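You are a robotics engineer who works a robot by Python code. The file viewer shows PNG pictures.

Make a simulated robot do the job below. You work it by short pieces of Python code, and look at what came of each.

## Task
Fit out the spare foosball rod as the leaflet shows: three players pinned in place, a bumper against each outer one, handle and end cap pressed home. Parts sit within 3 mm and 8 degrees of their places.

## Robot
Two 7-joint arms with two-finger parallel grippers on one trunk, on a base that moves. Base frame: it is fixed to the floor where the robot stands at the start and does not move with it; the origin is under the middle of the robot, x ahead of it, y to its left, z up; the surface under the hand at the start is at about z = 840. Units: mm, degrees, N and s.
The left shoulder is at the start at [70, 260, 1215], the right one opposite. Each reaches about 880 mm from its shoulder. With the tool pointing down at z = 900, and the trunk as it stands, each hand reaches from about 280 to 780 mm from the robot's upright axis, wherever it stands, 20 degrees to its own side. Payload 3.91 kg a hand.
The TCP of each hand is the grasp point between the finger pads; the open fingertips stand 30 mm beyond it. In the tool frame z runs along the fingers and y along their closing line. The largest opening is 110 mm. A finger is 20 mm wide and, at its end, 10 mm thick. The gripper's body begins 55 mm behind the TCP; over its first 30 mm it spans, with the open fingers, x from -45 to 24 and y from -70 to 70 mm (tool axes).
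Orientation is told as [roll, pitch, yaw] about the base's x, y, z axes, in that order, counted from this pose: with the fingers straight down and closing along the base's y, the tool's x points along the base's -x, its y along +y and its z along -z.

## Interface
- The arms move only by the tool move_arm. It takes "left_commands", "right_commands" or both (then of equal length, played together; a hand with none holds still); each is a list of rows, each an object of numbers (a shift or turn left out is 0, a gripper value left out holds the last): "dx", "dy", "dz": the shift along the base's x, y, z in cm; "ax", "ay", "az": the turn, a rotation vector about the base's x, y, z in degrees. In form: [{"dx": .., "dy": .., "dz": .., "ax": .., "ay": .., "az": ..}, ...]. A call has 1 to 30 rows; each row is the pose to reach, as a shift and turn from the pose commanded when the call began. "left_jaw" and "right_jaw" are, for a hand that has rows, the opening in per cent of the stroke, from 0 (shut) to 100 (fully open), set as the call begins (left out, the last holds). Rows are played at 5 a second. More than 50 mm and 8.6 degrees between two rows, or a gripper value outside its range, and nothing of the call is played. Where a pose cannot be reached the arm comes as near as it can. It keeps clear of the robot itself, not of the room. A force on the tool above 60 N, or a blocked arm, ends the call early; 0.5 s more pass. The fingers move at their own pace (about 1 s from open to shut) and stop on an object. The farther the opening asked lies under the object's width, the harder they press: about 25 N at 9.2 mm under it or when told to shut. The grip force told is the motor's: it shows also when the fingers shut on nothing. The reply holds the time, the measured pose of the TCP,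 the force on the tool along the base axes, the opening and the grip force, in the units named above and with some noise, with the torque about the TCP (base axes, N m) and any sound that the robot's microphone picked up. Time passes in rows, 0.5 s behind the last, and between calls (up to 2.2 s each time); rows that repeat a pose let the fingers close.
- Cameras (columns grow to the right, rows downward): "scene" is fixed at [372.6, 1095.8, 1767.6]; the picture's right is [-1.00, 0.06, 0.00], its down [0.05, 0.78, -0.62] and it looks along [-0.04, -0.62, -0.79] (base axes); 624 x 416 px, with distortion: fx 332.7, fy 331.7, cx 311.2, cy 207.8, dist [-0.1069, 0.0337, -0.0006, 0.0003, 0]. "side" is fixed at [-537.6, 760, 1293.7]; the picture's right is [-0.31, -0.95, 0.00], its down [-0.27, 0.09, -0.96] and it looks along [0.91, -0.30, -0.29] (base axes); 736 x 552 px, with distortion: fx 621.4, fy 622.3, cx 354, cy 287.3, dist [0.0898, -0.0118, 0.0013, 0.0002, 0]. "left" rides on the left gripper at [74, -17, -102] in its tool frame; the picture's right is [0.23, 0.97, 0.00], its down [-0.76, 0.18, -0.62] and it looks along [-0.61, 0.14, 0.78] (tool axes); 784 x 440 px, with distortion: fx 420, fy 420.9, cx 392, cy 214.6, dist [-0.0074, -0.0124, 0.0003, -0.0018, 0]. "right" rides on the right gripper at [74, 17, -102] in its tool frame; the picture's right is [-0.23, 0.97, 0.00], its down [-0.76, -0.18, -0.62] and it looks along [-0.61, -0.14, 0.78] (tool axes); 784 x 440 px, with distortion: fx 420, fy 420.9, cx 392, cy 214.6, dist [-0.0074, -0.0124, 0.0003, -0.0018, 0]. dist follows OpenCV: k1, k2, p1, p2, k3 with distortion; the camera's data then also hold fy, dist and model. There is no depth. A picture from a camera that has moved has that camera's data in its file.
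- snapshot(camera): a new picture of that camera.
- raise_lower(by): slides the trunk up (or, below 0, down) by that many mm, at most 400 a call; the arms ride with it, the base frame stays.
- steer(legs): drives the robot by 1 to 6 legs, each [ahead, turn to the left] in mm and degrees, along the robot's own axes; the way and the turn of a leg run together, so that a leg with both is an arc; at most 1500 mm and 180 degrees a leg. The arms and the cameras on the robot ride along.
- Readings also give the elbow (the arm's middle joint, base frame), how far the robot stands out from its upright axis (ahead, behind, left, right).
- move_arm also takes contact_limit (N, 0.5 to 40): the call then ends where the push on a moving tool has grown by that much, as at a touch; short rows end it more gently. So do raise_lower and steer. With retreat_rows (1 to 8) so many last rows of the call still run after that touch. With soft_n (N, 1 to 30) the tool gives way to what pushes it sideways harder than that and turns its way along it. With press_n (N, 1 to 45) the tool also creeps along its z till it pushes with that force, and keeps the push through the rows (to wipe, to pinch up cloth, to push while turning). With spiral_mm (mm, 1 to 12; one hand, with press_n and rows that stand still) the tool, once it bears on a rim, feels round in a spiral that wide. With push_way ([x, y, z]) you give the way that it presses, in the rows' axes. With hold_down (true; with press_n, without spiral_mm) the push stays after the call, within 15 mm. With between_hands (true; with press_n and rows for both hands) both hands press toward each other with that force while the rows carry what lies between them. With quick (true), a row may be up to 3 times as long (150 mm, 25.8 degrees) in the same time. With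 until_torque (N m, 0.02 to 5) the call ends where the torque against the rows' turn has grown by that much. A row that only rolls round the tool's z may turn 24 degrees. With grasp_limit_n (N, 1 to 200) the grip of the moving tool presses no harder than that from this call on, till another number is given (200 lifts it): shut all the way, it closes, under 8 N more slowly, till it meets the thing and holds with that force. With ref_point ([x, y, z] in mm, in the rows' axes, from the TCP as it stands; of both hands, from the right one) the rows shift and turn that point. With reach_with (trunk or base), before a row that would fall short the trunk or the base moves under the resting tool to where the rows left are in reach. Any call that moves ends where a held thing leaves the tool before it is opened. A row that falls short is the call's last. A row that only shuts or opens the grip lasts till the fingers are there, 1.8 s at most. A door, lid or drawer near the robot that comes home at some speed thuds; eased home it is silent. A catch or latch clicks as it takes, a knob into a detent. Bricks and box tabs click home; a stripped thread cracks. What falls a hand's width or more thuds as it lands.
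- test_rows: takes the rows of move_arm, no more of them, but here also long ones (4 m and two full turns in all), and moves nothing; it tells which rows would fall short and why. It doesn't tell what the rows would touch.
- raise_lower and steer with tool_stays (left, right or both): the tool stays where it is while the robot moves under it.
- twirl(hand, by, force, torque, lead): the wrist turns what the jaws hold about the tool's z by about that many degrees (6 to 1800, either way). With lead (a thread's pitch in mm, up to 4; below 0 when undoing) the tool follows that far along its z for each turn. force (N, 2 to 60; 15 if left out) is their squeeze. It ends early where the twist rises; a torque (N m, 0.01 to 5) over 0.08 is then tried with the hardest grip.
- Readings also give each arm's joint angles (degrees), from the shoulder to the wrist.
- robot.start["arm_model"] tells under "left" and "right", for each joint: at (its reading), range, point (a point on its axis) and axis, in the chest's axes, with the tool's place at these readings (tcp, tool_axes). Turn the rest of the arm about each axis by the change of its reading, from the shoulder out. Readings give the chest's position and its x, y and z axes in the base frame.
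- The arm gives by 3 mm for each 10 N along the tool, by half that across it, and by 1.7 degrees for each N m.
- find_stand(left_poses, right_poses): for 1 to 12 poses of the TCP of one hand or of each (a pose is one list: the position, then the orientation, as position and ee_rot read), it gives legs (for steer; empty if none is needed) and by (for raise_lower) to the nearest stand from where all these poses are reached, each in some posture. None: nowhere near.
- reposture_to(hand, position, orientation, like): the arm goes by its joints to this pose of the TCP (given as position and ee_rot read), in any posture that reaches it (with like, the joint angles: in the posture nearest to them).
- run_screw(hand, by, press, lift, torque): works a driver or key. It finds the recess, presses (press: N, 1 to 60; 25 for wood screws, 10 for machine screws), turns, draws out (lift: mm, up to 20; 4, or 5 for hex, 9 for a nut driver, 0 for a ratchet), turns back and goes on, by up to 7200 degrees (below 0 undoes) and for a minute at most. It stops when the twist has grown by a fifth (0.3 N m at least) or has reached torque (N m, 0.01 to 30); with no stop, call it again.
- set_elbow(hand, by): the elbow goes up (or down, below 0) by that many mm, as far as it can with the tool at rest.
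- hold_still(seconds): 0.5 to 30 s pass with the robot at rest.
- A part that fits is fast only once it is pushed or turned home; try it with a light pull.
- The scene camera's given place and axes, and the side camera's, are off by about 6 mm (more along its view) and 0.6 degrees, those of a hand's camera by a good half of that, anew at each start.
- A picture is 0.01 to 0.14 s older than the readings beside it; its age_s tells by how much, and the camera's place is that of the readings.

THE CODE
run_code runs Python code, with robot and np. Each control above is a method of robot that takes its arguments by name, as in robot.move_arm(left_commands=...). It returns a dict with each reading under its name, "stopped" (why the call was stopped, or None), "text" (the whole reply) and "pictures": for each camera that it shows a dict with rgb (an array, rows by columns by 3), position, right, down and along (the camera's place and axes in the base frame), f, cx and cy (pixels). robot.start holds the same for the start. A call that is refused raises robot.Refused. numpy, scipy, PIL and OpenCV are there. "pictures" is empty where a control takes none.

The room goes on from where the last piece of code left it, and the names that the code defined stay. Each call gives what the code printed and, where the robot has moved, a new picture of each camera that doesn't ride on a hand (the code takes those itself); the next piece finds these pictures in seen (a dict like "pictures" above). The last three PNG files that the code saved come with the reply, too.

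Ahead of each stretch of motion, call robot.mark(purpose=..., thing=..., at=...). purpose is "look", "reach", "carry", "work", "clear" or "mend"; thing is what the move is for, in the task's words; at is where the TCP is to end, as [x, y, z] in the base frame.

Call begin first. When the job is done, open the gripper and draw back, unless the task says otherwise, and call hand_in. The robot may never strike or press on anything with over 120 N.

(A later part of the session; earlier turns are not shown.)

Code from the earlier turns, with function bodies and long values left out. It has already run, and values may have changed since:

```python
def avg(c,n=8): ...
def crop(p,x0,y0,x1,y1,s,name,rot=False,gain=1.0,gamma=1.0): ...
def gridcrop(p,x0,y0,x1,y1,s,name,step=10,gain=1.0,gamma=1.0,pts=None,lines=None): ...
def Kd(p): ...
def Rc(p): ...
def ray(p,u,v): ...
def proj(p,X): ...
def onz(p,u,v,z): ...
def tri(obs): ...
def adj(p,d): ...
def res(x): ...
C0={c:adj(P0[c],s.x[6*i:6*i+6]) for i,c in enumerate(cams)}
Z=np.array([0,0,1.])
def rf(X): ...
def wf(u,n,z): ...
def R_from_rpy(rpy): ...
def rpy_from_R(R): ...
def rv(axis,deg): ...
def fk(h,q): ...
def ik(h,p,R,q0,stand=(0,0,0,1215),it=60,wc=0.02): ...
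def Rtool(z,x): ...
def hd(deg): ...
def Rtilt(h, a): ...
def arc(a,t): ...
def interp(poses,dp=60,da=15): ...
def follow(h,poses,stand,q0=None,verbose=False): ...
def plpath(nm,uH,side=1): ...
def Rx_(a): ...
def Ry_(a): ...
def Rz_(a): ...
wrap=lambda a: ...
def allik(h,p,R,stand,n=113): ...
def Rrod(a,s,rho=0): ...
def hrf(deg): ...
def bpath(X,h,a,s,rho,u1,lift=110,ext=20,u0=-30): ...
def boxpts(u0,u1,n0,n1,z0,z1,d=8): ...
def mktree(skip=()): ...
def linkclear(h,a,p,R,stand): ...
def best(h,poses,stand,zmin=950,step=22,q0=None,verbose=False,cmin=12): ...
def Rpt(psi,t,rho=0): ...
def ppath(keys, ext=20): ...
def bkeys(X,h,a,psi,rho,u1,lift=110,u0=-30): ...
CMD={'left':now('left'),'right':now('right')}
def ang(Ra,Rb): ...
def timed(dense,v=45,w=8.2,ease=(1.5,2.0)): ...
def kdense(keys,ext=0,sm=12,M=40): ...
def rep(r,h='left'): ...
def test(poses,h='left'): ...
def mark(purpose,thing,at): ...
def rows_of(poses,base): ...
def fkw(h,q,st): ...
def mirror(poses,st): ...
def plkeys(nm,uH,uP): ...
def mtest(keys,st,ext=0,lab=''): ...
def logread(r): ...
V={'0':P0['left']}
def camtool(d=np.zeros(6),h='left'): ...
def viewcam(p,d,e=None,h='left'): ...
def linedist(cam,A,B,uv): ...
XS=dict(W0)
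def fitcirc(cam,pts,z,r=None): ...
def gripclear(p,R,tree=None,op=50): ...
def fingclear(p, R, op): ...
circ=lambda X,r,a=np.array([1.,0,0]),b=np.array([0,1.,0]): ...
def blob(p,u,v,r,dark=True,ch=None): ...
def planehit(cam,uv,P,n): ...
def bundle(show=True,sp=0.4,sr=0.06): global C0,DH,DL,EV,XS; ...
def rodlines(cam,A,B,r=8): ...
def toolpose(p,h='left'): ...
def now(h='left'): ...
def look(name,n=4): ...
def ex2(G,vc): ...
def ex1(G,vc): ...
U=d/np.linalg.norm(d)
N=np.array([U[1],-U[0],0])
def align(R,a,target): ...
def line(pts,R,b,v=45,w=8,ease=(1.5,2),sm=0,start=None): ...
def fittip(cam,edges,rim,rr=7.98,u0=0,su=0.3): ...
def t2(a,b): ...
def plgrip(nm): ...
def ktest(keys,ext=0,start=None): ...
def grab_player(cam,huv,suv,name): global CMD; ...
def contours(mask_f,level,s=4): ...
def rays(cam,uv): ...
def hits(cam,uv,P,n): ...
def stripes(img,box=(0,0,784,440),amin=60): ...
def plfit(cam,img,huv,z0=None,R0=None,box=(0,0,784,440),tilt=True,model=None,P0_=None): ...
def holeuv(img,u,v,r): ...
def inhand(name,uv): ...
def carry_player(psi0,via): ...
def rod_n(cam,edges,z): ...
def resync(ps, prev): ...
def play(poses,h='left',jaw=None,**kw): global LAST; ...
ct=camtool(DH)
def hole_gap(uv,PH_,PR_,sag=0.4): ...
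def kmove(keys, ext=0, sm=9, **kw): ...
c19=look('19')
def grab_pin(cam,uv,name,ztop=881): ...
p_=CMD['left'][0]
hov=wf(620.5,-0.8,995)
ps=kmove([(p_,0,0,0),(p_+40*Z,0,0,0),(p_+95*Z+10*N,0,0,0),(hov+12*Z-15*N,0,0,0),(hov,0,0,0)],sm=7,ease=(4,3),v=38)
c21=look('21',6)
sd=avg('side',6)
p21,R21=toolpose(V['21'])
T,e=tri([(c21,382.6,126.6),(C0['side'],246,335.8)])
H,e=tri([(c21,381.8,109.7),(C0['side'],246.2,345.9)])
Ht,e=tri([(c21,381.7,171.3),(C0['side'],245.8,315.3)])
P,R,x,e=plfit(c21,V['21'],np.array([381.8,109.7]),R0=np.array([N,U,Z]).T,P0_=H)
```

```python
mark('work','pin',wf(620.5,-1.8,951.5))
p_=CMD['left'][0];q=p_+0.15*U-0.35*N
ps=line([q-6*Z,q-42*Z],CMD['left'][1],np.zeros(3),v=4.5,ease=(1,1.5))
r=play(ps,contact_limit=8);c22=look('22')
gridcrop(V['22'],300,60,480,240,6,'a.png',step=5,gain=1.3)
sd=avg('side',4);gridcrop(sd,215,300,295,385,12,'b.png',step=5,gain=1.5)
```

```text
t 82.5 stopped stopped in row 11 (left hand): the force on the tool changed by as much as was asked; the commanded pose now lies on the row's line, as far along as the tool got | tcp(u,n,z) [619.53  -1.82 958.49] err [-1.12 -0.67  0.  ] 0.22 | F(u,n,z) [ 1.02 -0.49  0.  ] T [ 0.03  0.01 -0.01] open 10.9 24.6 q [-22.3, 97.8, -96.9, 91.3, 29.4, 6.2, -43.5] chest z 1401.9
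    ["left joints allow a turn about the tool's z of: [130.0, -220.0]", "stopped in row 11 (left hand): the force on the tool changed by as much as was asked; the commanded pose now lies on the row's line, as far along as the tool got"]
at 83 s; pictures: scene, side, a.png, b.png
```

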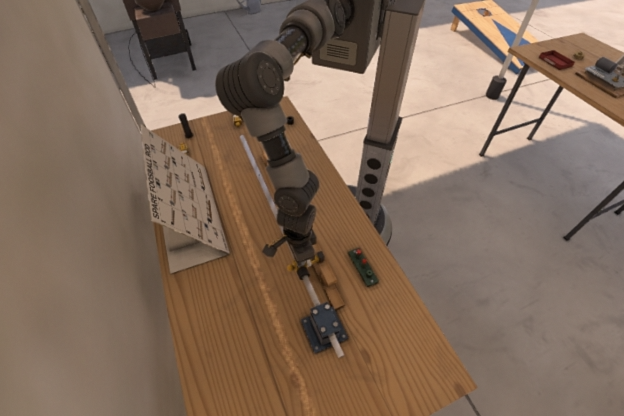

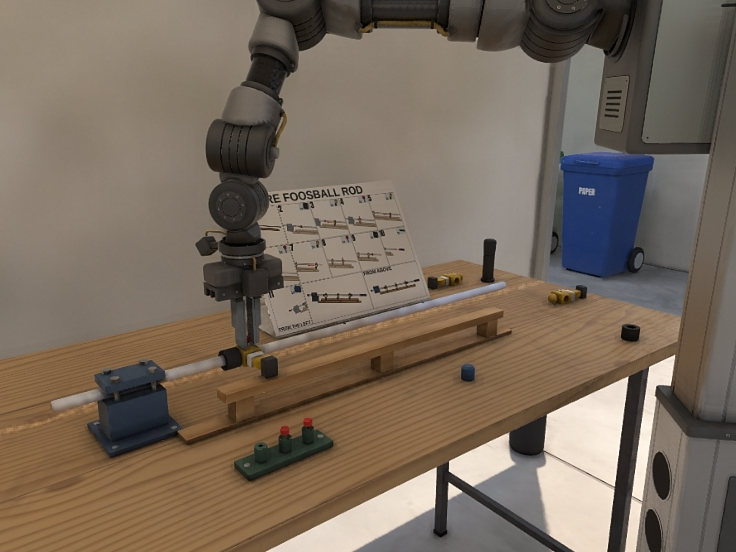

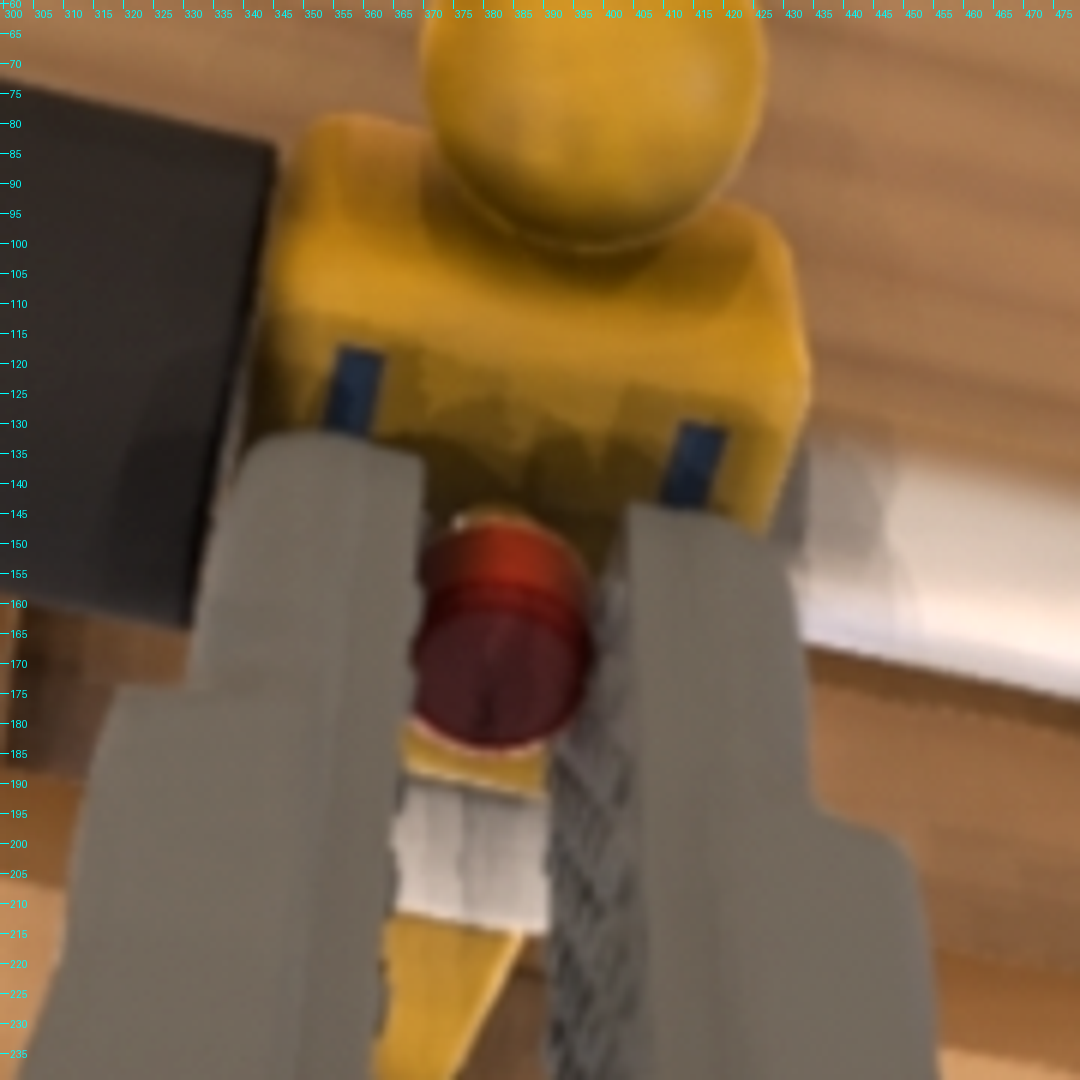

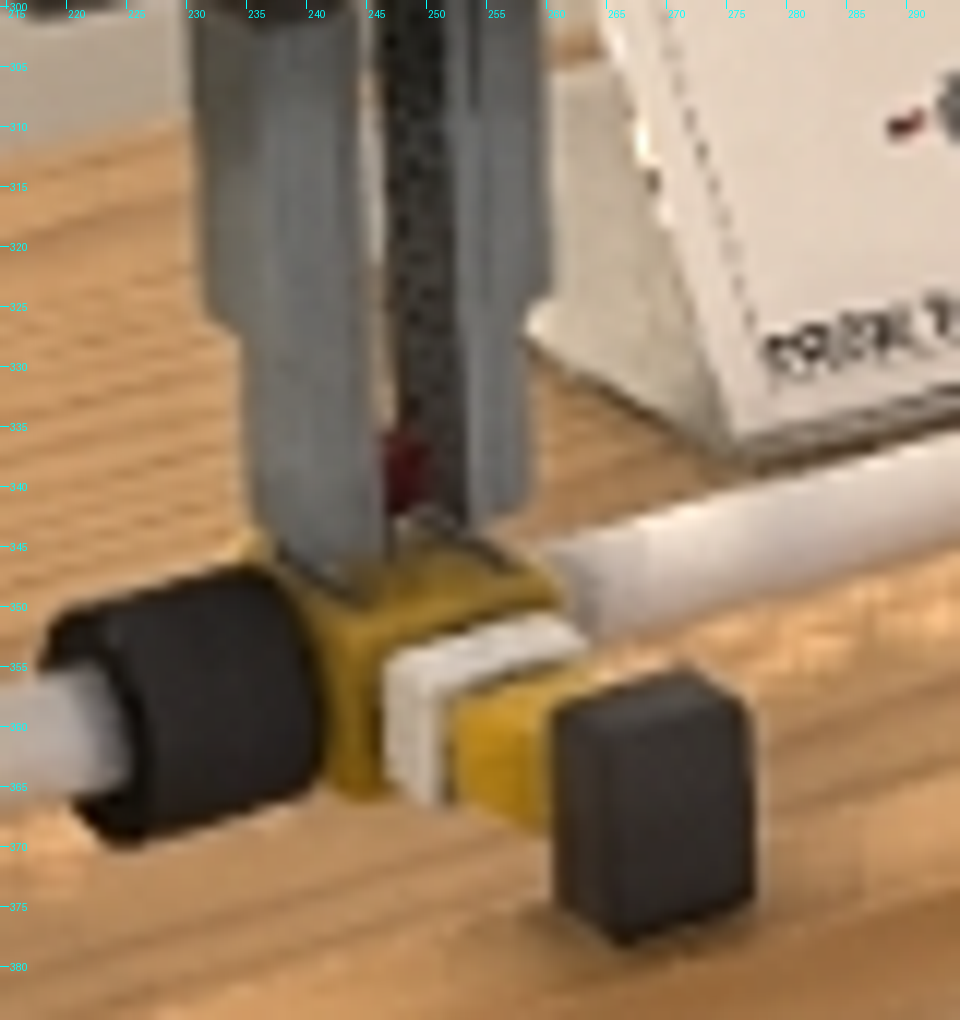

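```python
p_=CMD['left'][0]
ps=line([p_-13*Z],CMD['left'][1],np.zeros(3),v=2,ease=(1,1))
r=play(ps,contact_limit=26);print(r['text'][-400:]);c23=look('23')
gridcrop(V['23'],300,60,480,240,6,'a.png',step=5,gain=1.3)
sd=avg('side',4);gridcrop(sd,215,300,295,385,12,'b.png',step=5,gain=1.5)
```

```text
t 84.4 stopped None | tcp(u,n,z) [620.76  -1.74 953.1 ] err [ 0.11 -0.59  7.61] 0.14 | F(u,n,z) [ 1.42 -1.62 15.9 ] T [ 0.05 -0.09  0.  ] open 10.9 25.0 q [-22.1, 96.7, -96.4, 89.9, 28.6, 6.3, -43.4] chest z 1402.9
    ["left joints allow a turn about the tool's z of: [130.0, -220.0]"]
[144.6, 1.8, -118.4, 97.6, -55.5, 50.8, -172.2]
right_elbow: [285.6, -370.6, 1706.6]
left joints allow a turn about the tool's z of: [130.0, -220.0]
trunk travel left (down, up): [-913.0, 27.0]
robot x, y, heading: [117.4, -25.5, -25.0]
stands out: [503.0, 284.0, 793.0, 333.0]
chest position: [113.9, -26.9, 1402.9]
chest axes: [[0.908, -0.419, 0.0], [0.419, 0.908, 0.0021], [-0.0009, -0.0019, 1.0]]
at 84 s; pictures: scene, side, a.png, b.png
```

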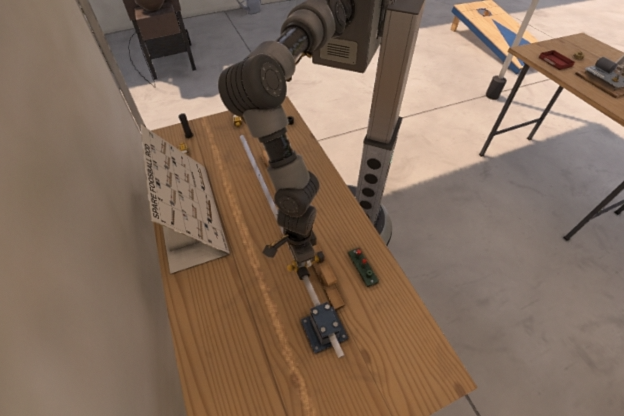

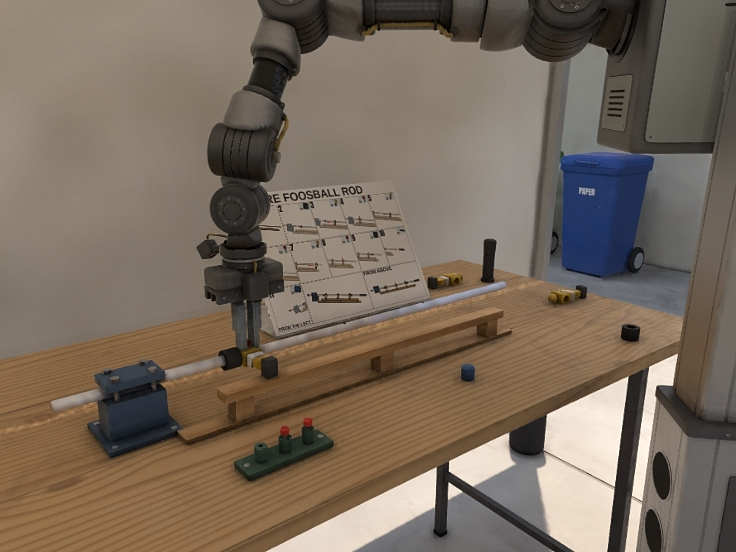

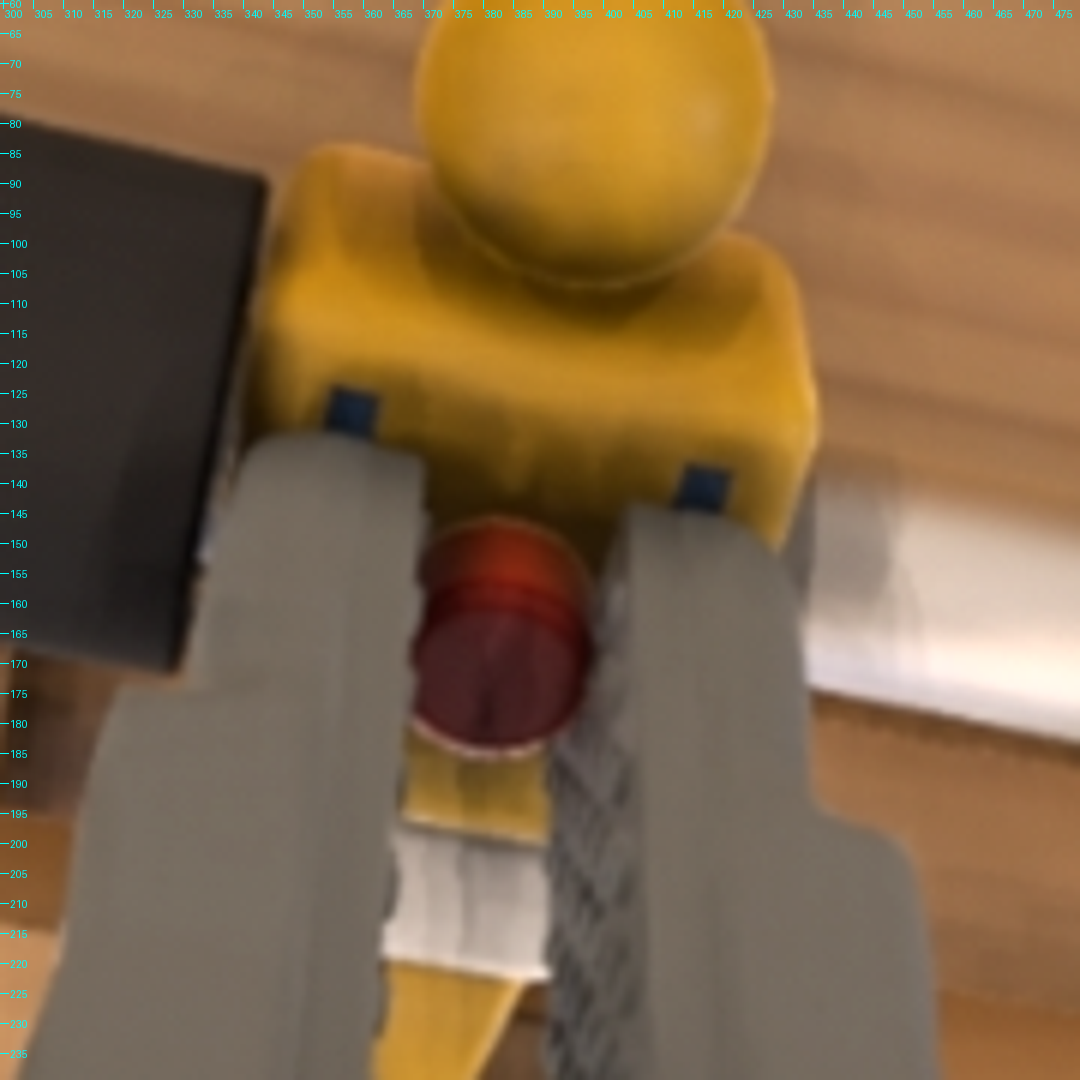

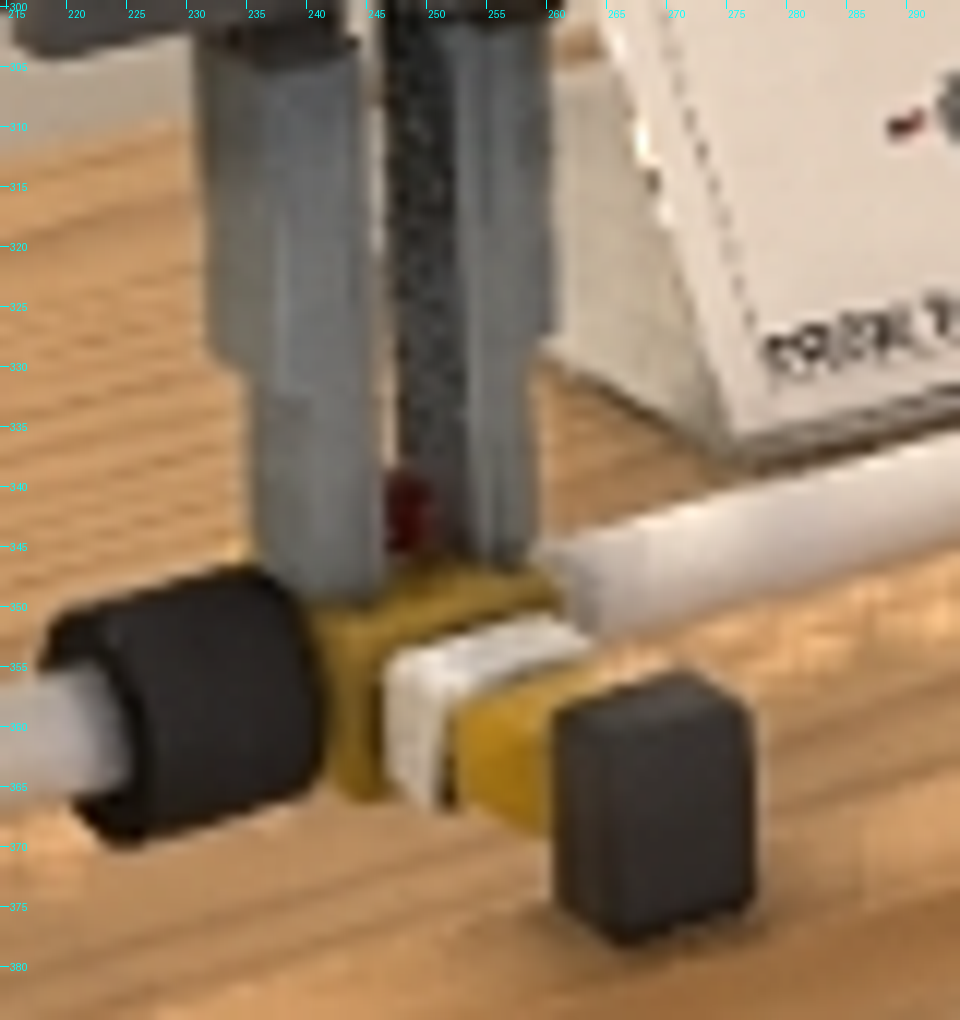

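```python
def topz(a,b):
    from scipy.optimize import brentq
    f=lambda z:np.linalg.norm(planehit(ct,a,np.array([0,0,z]),Z)-planehit(ct,b,np.array([0,0,z]),Z))-21.0
    z=brentq(f,0,120);return round(z,2),(planehit(ct,a,np.array([0,0,z]),Z)+planehit(ct,b,np.array([0,0,z]),Z))/2
def stripe_ends(img,box=(330,70,450,150)):
    a=img['rgb'].astype(float);f=(a[...,2]-a[...,0])/(a[...,2]+a[...,0]+5);m=np.full(f.shape,-1.);x0,y0,x1,y1=box;m[y0:y1,x0:x1]=f[y0:y1,x0:x1]
    cs=sorted([c for c,ar in contours(m,0.1) if ar>15],key=lambda c:c[:,0].mean());out=[]
    for c in (cs[0],cs[-1]):
        s=c@np.array([-0.2,0.98]);t=c[s<s.min()+3.0];w=t@np.array([0.98,0.2]);out.append((w.min()+w.max())/2*np.array([0.98,0.2])+np.percentile(s[s<s.min()+1.2],50)*np.array([-0.2,0.98]))
    return out
for v in ('21','22','23'): e=stripe_ends(V[v],(345,70,428,150));print(v,e,topz(*e))
p_=CMD['left'][0]
r=play(line([p_-4.5*Z],CMD['left'][1],np.zeros(3),v=1.6,ease=(1,1)),contact_limit=14);c24=look('24');e=stripe_ends(V['24'],(345,70,428,150));print(e,topz(*e))
gridcrop(V['24'],300,60,480,240,6,'a.png',step=5,gain=1.3)
```

```text
21 [array([363.03,  82.15]), array([411.14,  93.68])] (72.63, array([10.54, -0.61, 72.63]))
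22 [array([359.8 , 119.43]), array([416.76, 132.02])] (37.51, array([10.62,  0.1 , 37.51]))
23 [array([358.75, 126.17]), array([417.36, 139.1 ])] (32.07, array([10.68,  0.04, 32.07]))
t 85.3 stopped None | tcp(u,n,z) [620.72  -1.65 953.09] err [ 0.07 -0.5  12.11] 0.16 | F(u,n,z) [ 0.59 -1.07 25.2 ] T [ 0.04 -0.17 -0.05] open 10.9 25.1 q [-22.1, 96.5, -96.4, 89.6, 28.7, 6.5, -43.3] chest z 1403.4
    ["left joints allow a turn about the tool's z of: [130.0, -210.0]"]
[array([358.73, 126.28]), array([417.23, 139.17])] (32.32, array([10.52,  0.05, 32.32]))
at 85 s; pictures: scene, side, a.png
```

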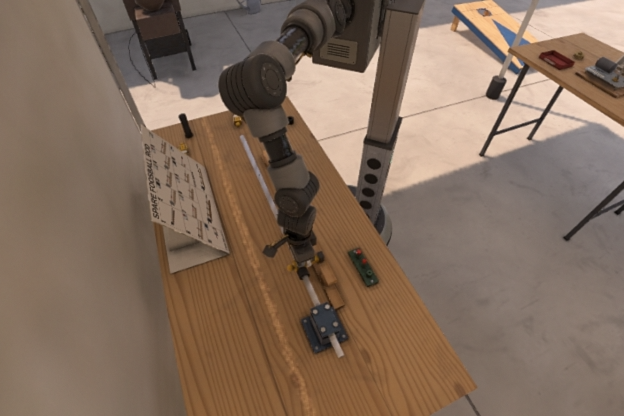

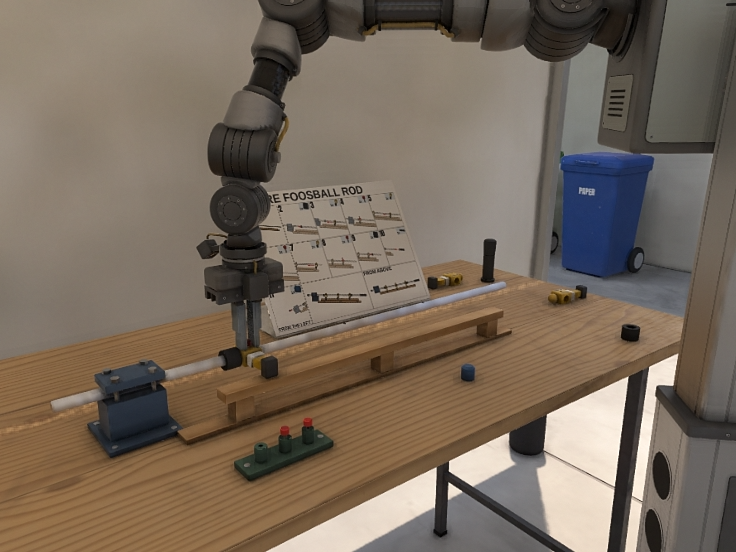

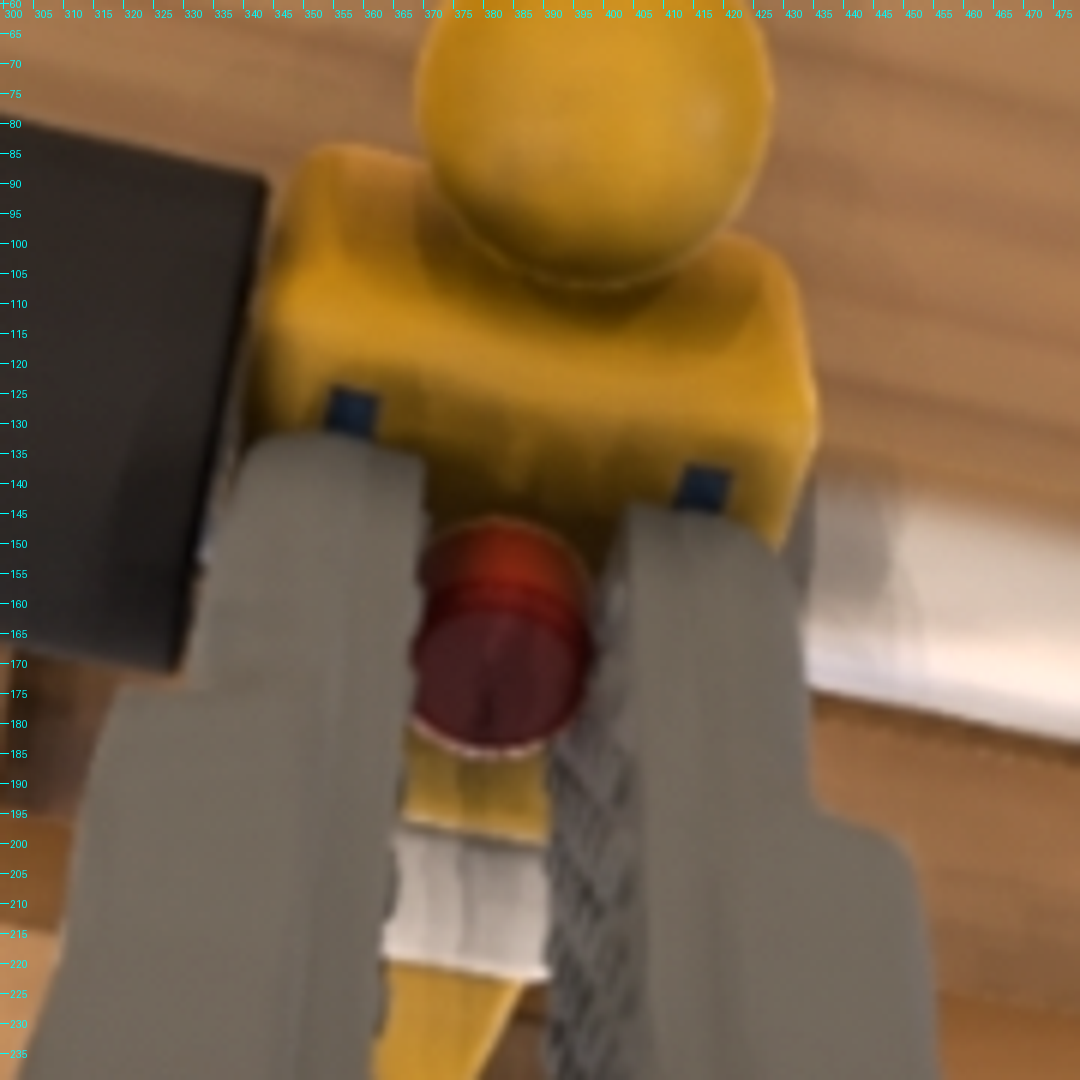

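```python
p_,R_=CMD['left'];q=p_+(12.1+1.8)*Z
r=play([(p_+7*Z,R_),(q-1*Z,R_),(q,R_),(q,R_),(q,R_)]);c25=look('25');e=stripe_ends(V['25'],(345,70,428,150));print(e,topz(*e))
```

```text
t 86.4 stopped None | tcp(u,n,z) [619.3   -1.59 954.18] err [-1.35 -0.44 -0.71] 0.32 | F(u,n,z) [ 0.2  -2.37 -1.5 ] T [ 0.12  0.02 -0.06] open 10.9 24.9 q [-22.2, 97.2, -96.4, 90.7, 28.6, 6.2, -43.5] chest z 1403.1
    ["left joints allow a turn about the tool's z of: [130.0, -220.0]"]
[array([358.83, 126.29]), array([417.43, 139.16])] (32.1, array([10.64,  0.08, 32.1 ]))
at 86 s; pictures: scene, side
```

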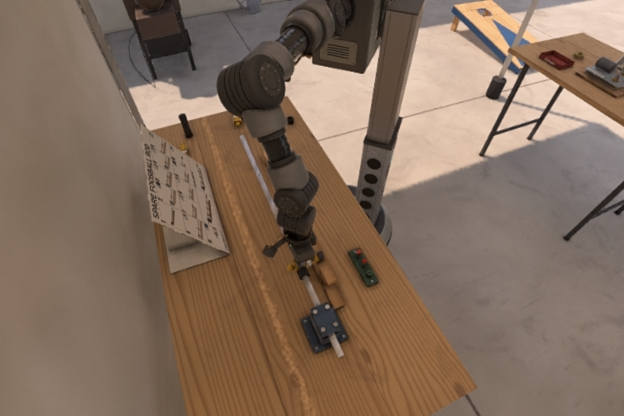

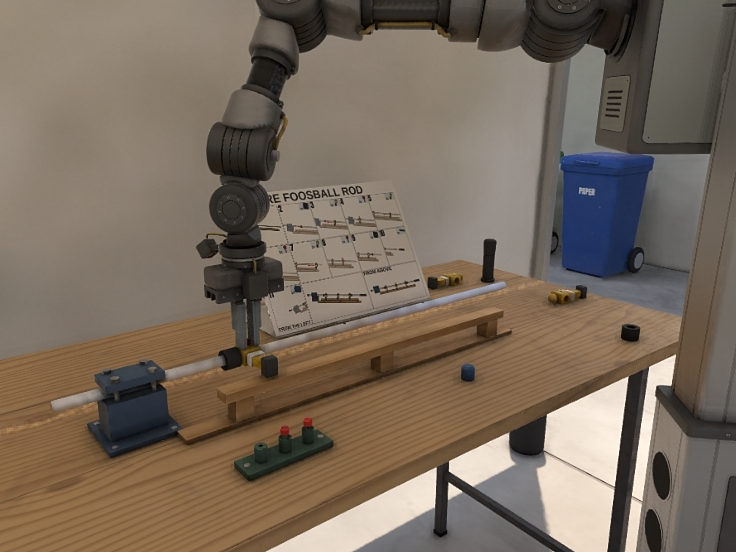

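```python
def release_and_go(keys,jaw2,thing,at,extra_test=(),jaw1=14,lift=24,sm=9,**kw):
    p_,R_=CMD['left'];up=[(p_,R_),(p_+5*Z,R_),(p_+14*Z,R_),(p_+lift*Z,R_)]
    CMD['left']=up[-1];ps=kmove([(up[-1][0],0,0,0)]+keys,sm=sm,**kw);CMD['left']=(p_,R_)
    print(len(ps),[min(gripclear(*q,op=jaw2)[:5]) for q in ps])
    t=test(up+ps+list(extra_test))['text'];t2=test(ps)['text']
    if 'every row' not in t or 'every row' not in t2: return
    mark('clear','pin',up[-1][0]);r=play(up,jaw=jaw1)
    mark('reach',thing,at);return play(ps,jaw=jaw2)
gC,psC=plgrip('C');gC=gC+(wf(-104.5,109.1,0)-XS['plB'])*[1,1,0];gC[2]=873
r=release_and_go([(wf(400,-5,980),-5,0,0),(wf(60,60,985),-60,0,0),(gC+95*Z,psC,0,0),(gC+52*Z,psC,0,0)],50,'player',gC,[(gC,Rpt(psC,0))],ease=(1.5,3))
if r:
    c26=look('26');gridcrop(V['26'],200,0,600,300,3.5,'a.png',step=10,gain=1.2)
    sd=avg('side',4);gridcrop(sd,215,320,295,385,12,'b.png',step=5,gain=1.5)
```

```text
20 [32, 32, 32, 33, 33, 33, 34, 35, 35, 36, 37, 40, 47, 64, 70, 48, 53, 53, 49, 48]
every row is in reach
every row is in reach
t 87.7 stopped None | tcp(u,n,z) [619.42  -0.78 979.17] err [-1.23  0.37  0.28] 0.28 | F(u,n,z) [-0.72 -0.36 -1.  ] T [-0.02  0.   -0.02] open 13.6 0.1 q [-22.9, 100.6, -97.8, 93.8, 30.7, 6.6, -43.7] chest z 1403.2
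    ["left joints allow a turn about the tool's z of: [130.0, -220.0]"]
t 92.3 stopped None | tcp(u,n,z) [-56.9  233.73 925.03] err [-2.17 -1.38  0.03] 0.06 | F(u,n,z) [-0.51  0.24 -0.4 ] T [-0.    0.01  0.01] open 49.6 0.1 q [72.4, 30.1, -101.7, 48.8, -64.5, 1.7, -113.3] chest z 1401.1
    ["left joints allow a turn about the tool's z of: [80.0, -360.0]"]
at 92 s; pictures: scene, side, a.png, b.png
```

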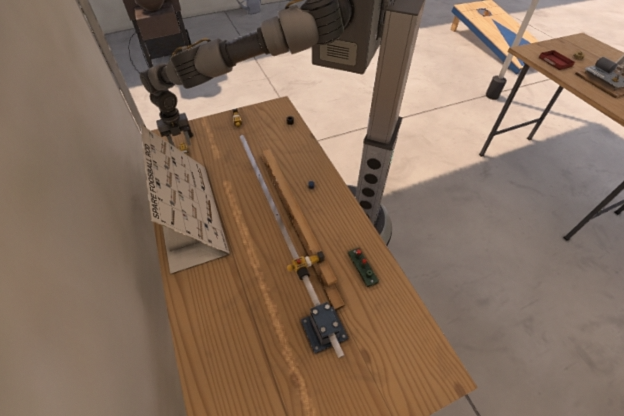

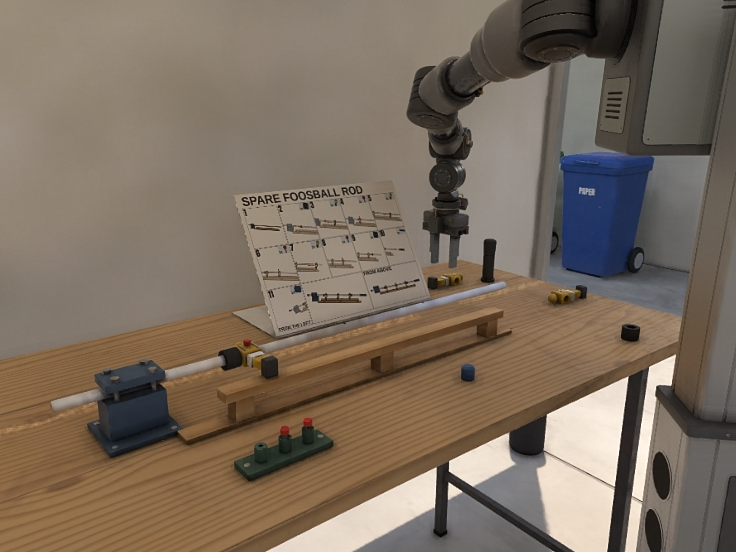

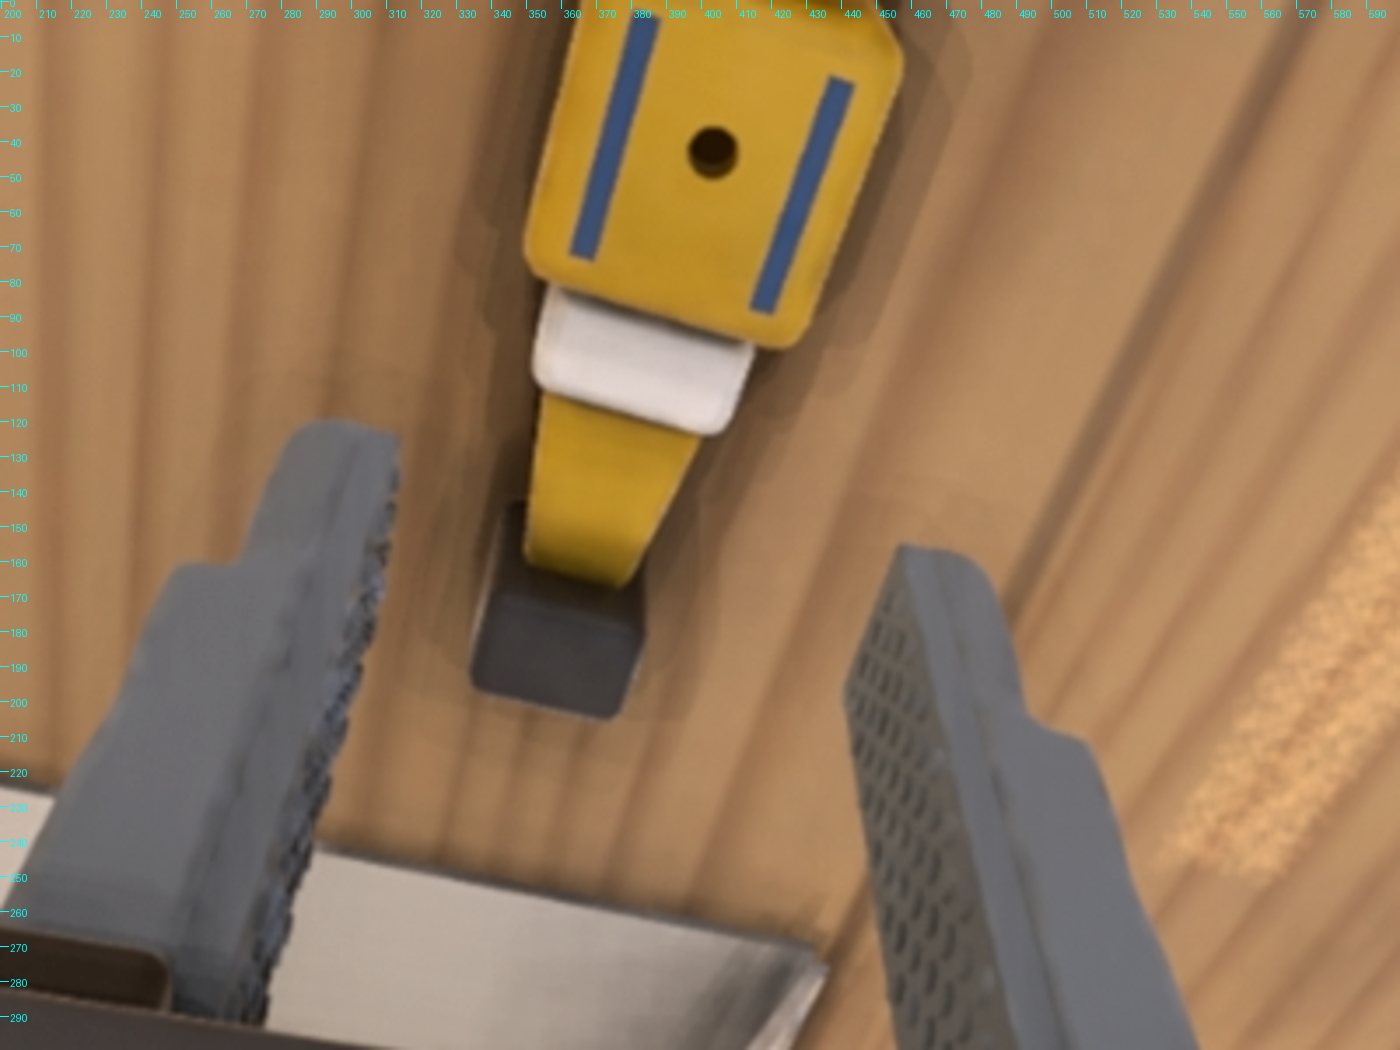

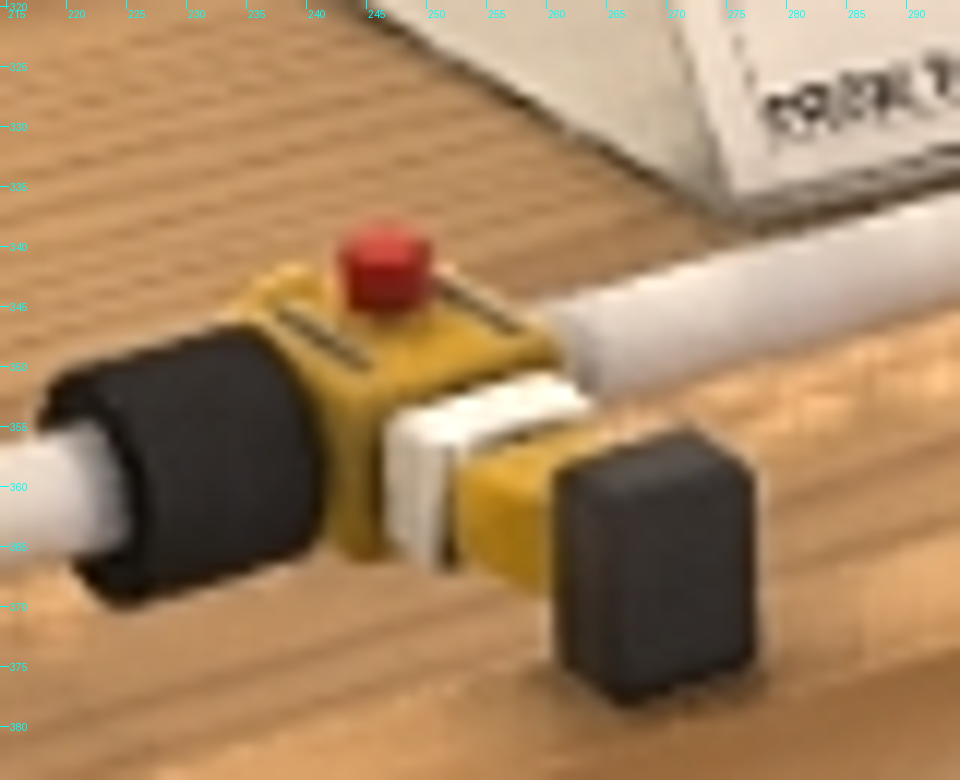

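```python
sd=avg('side',10)
Hs=onz(C0['side'],246.2,345.9,920.5);print(rf(Hs))
L=[proj(C0['side'],circ(Hs+dz*Z,6)) for dz in (0,9)]
gridcrop(sd,232,332,264,356,36,'a.png',step=2,gain=1.5,lines=L)
gridcrop(sd,232,332,264,356,36,'b.png',step=2,gain=1.5)
X2=onz(C0['side'],284.1,428,881);L=[proj(C0['side'],circ(X2+dz*Z,6)) for dz in (0,-9)]
gridcrop(sd,270,420,302,444,30,'c.png',step=2,gain=1.5,lines=L)
```

```text
[622.31  -0.91 920.5 ]
at 92 s; pictures: a.png, b.png, c.png
```

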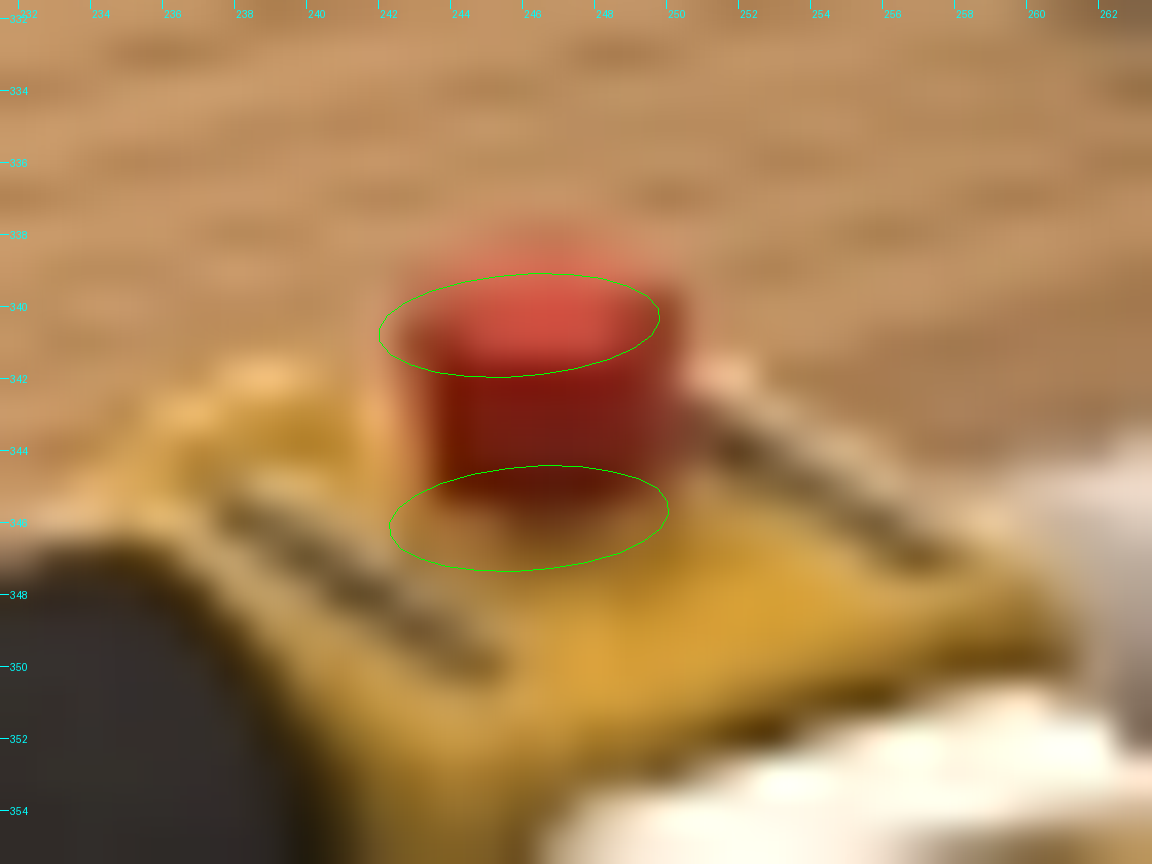

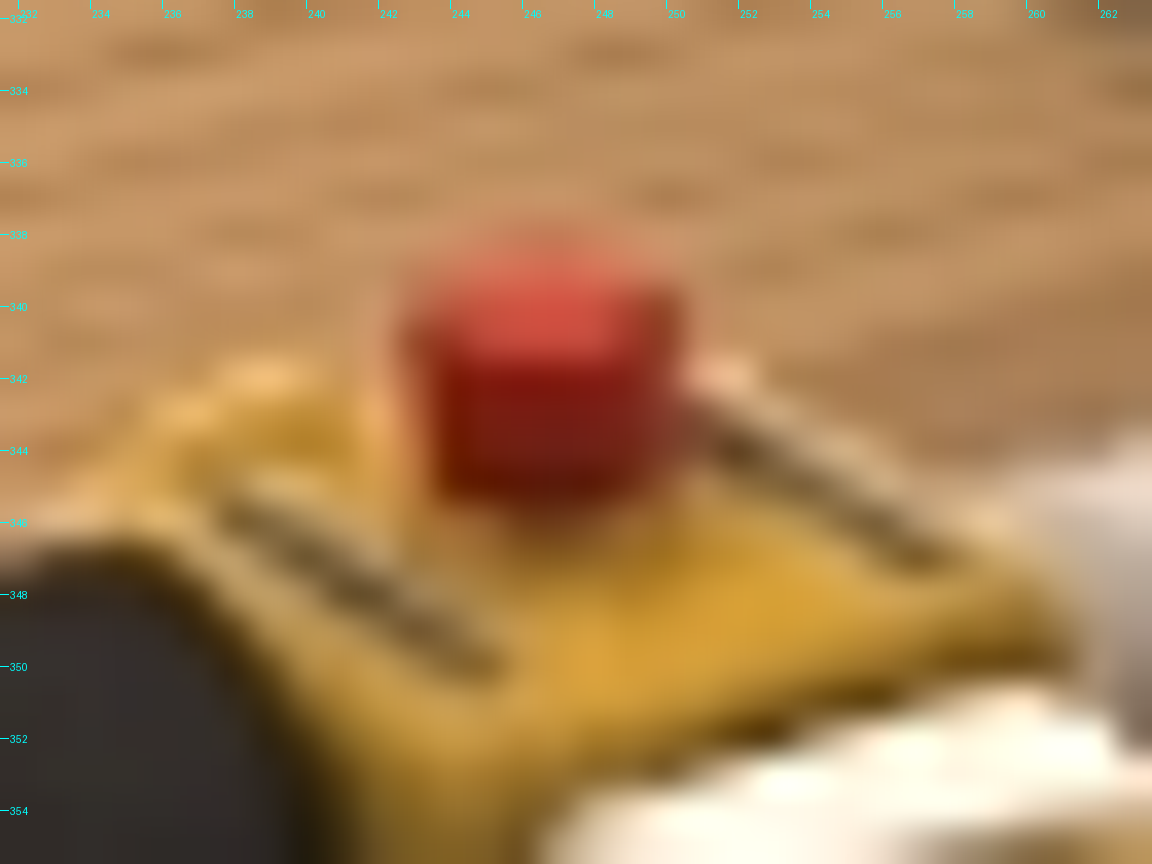

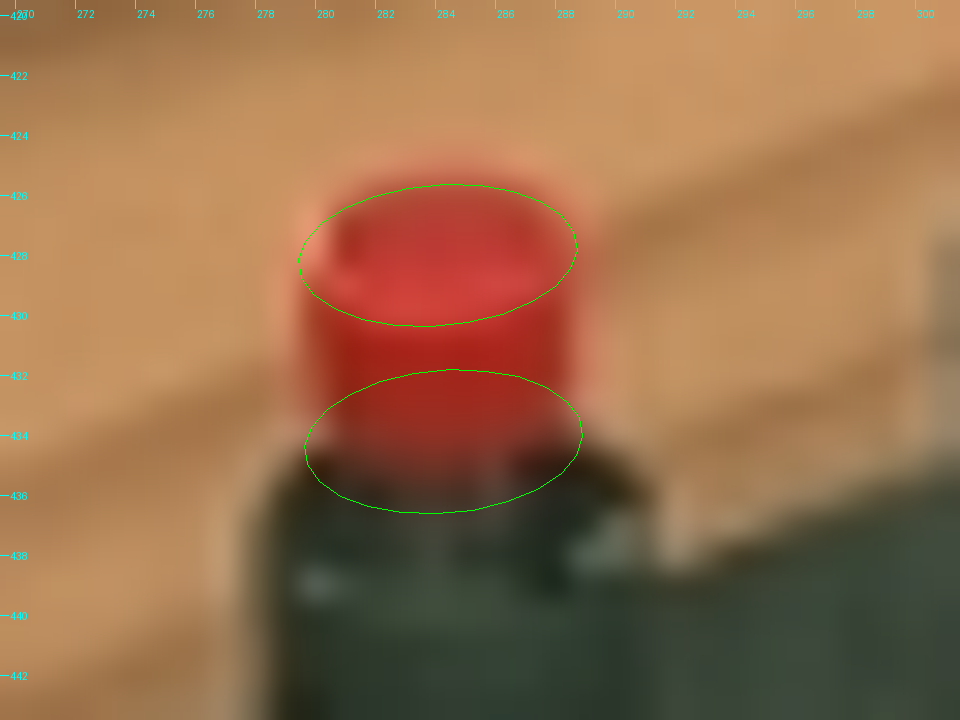

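```python
def grab_player(cam,img,huv,name,psi0):
    hu,ax=holeuv(img,*huv,7);R0=np.array([hrf(psi0),np.cross(Z,hrf(psi0)),Z]).T
    P,R,x,e=plfit(cam,img,hu,R0=R0,P0_=onz(cam,*hu,865));L=R[:,0]*[1,1,0];L/=np.linalg.norm(L)
    h=onz(cam,*hu,864.6);g=h-31.8*L;g[2]=873;psi=np.degrees(np.arctan2(L@U,L@N))
    p_,R_=now();off=CMD['left'][0]-p_
    print('hole',rf(P),rf(h),x,e,'psi',psi,'offset',off)
    assert abs(P[2]-864.5)<2.5
    R=Rpt(psi,0);g=g+0.6*off
    ps=line([g+30*Z,g],R,np.zeros(3),v=16,sm=5,ease=(1,2));print([gripclear(*q) for q in ps[-1:]])
    r=play(ps)
    if r['stopped']: return
    r=play([ps[-1]],jaw=0)
    return look(name),psi
c27,psi_=grab_player(c26,V['26'],(403.3,43.3),'27',psC)
gridcrop(V['27'],240,0,560,300,3.5,'a.png',step=10,gain=1.2)
```

```text
hole [-89.93 234.44 863.91] [-90.11 234.54 864.6 ] [-0.02  0.03 -3.46  0.62] 0.043 psi -91.75511791418774 offset [ 0.58  2.51 -0.03]
[[71, 50, 58, 33, 84, 87]]
t 93.7 stopped None | tcp(u,n,z) [-59.1  237.34 873.16] err [-2.08  0.99  0.18] 0.16 | F(u,n,z) [-0.5  -0.39 -0.7 ] T [-0.02  0.02  0.01] open 49.6 0.1 q [67.5, 22.5, -106.7, 32.5, -58.3, 8.9, -121.8] chest z 1401.1
    ["left joints allow a turn about the tool's z of: [80.0, -360.0]"]
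t 94.7 stopped None | tcp(u,n,z) [-59.52 235.96 872.36] err [-2.49 -0.38 -0.63] 0.21 | F(u,n,z) [ 1.04 -1.44  0.9 ] T [-0.02 -0.05  0.  ] open 24.1 25.1 q [67.4, 22.7, -106.6, 32.8, -58.3, 8.7, -121.7] chest z 1401.1
    ["left joints allow a turn about the tool's z of: [80.0, -360.0]"]
at 95 s; pictures: scene, side, a.png
```

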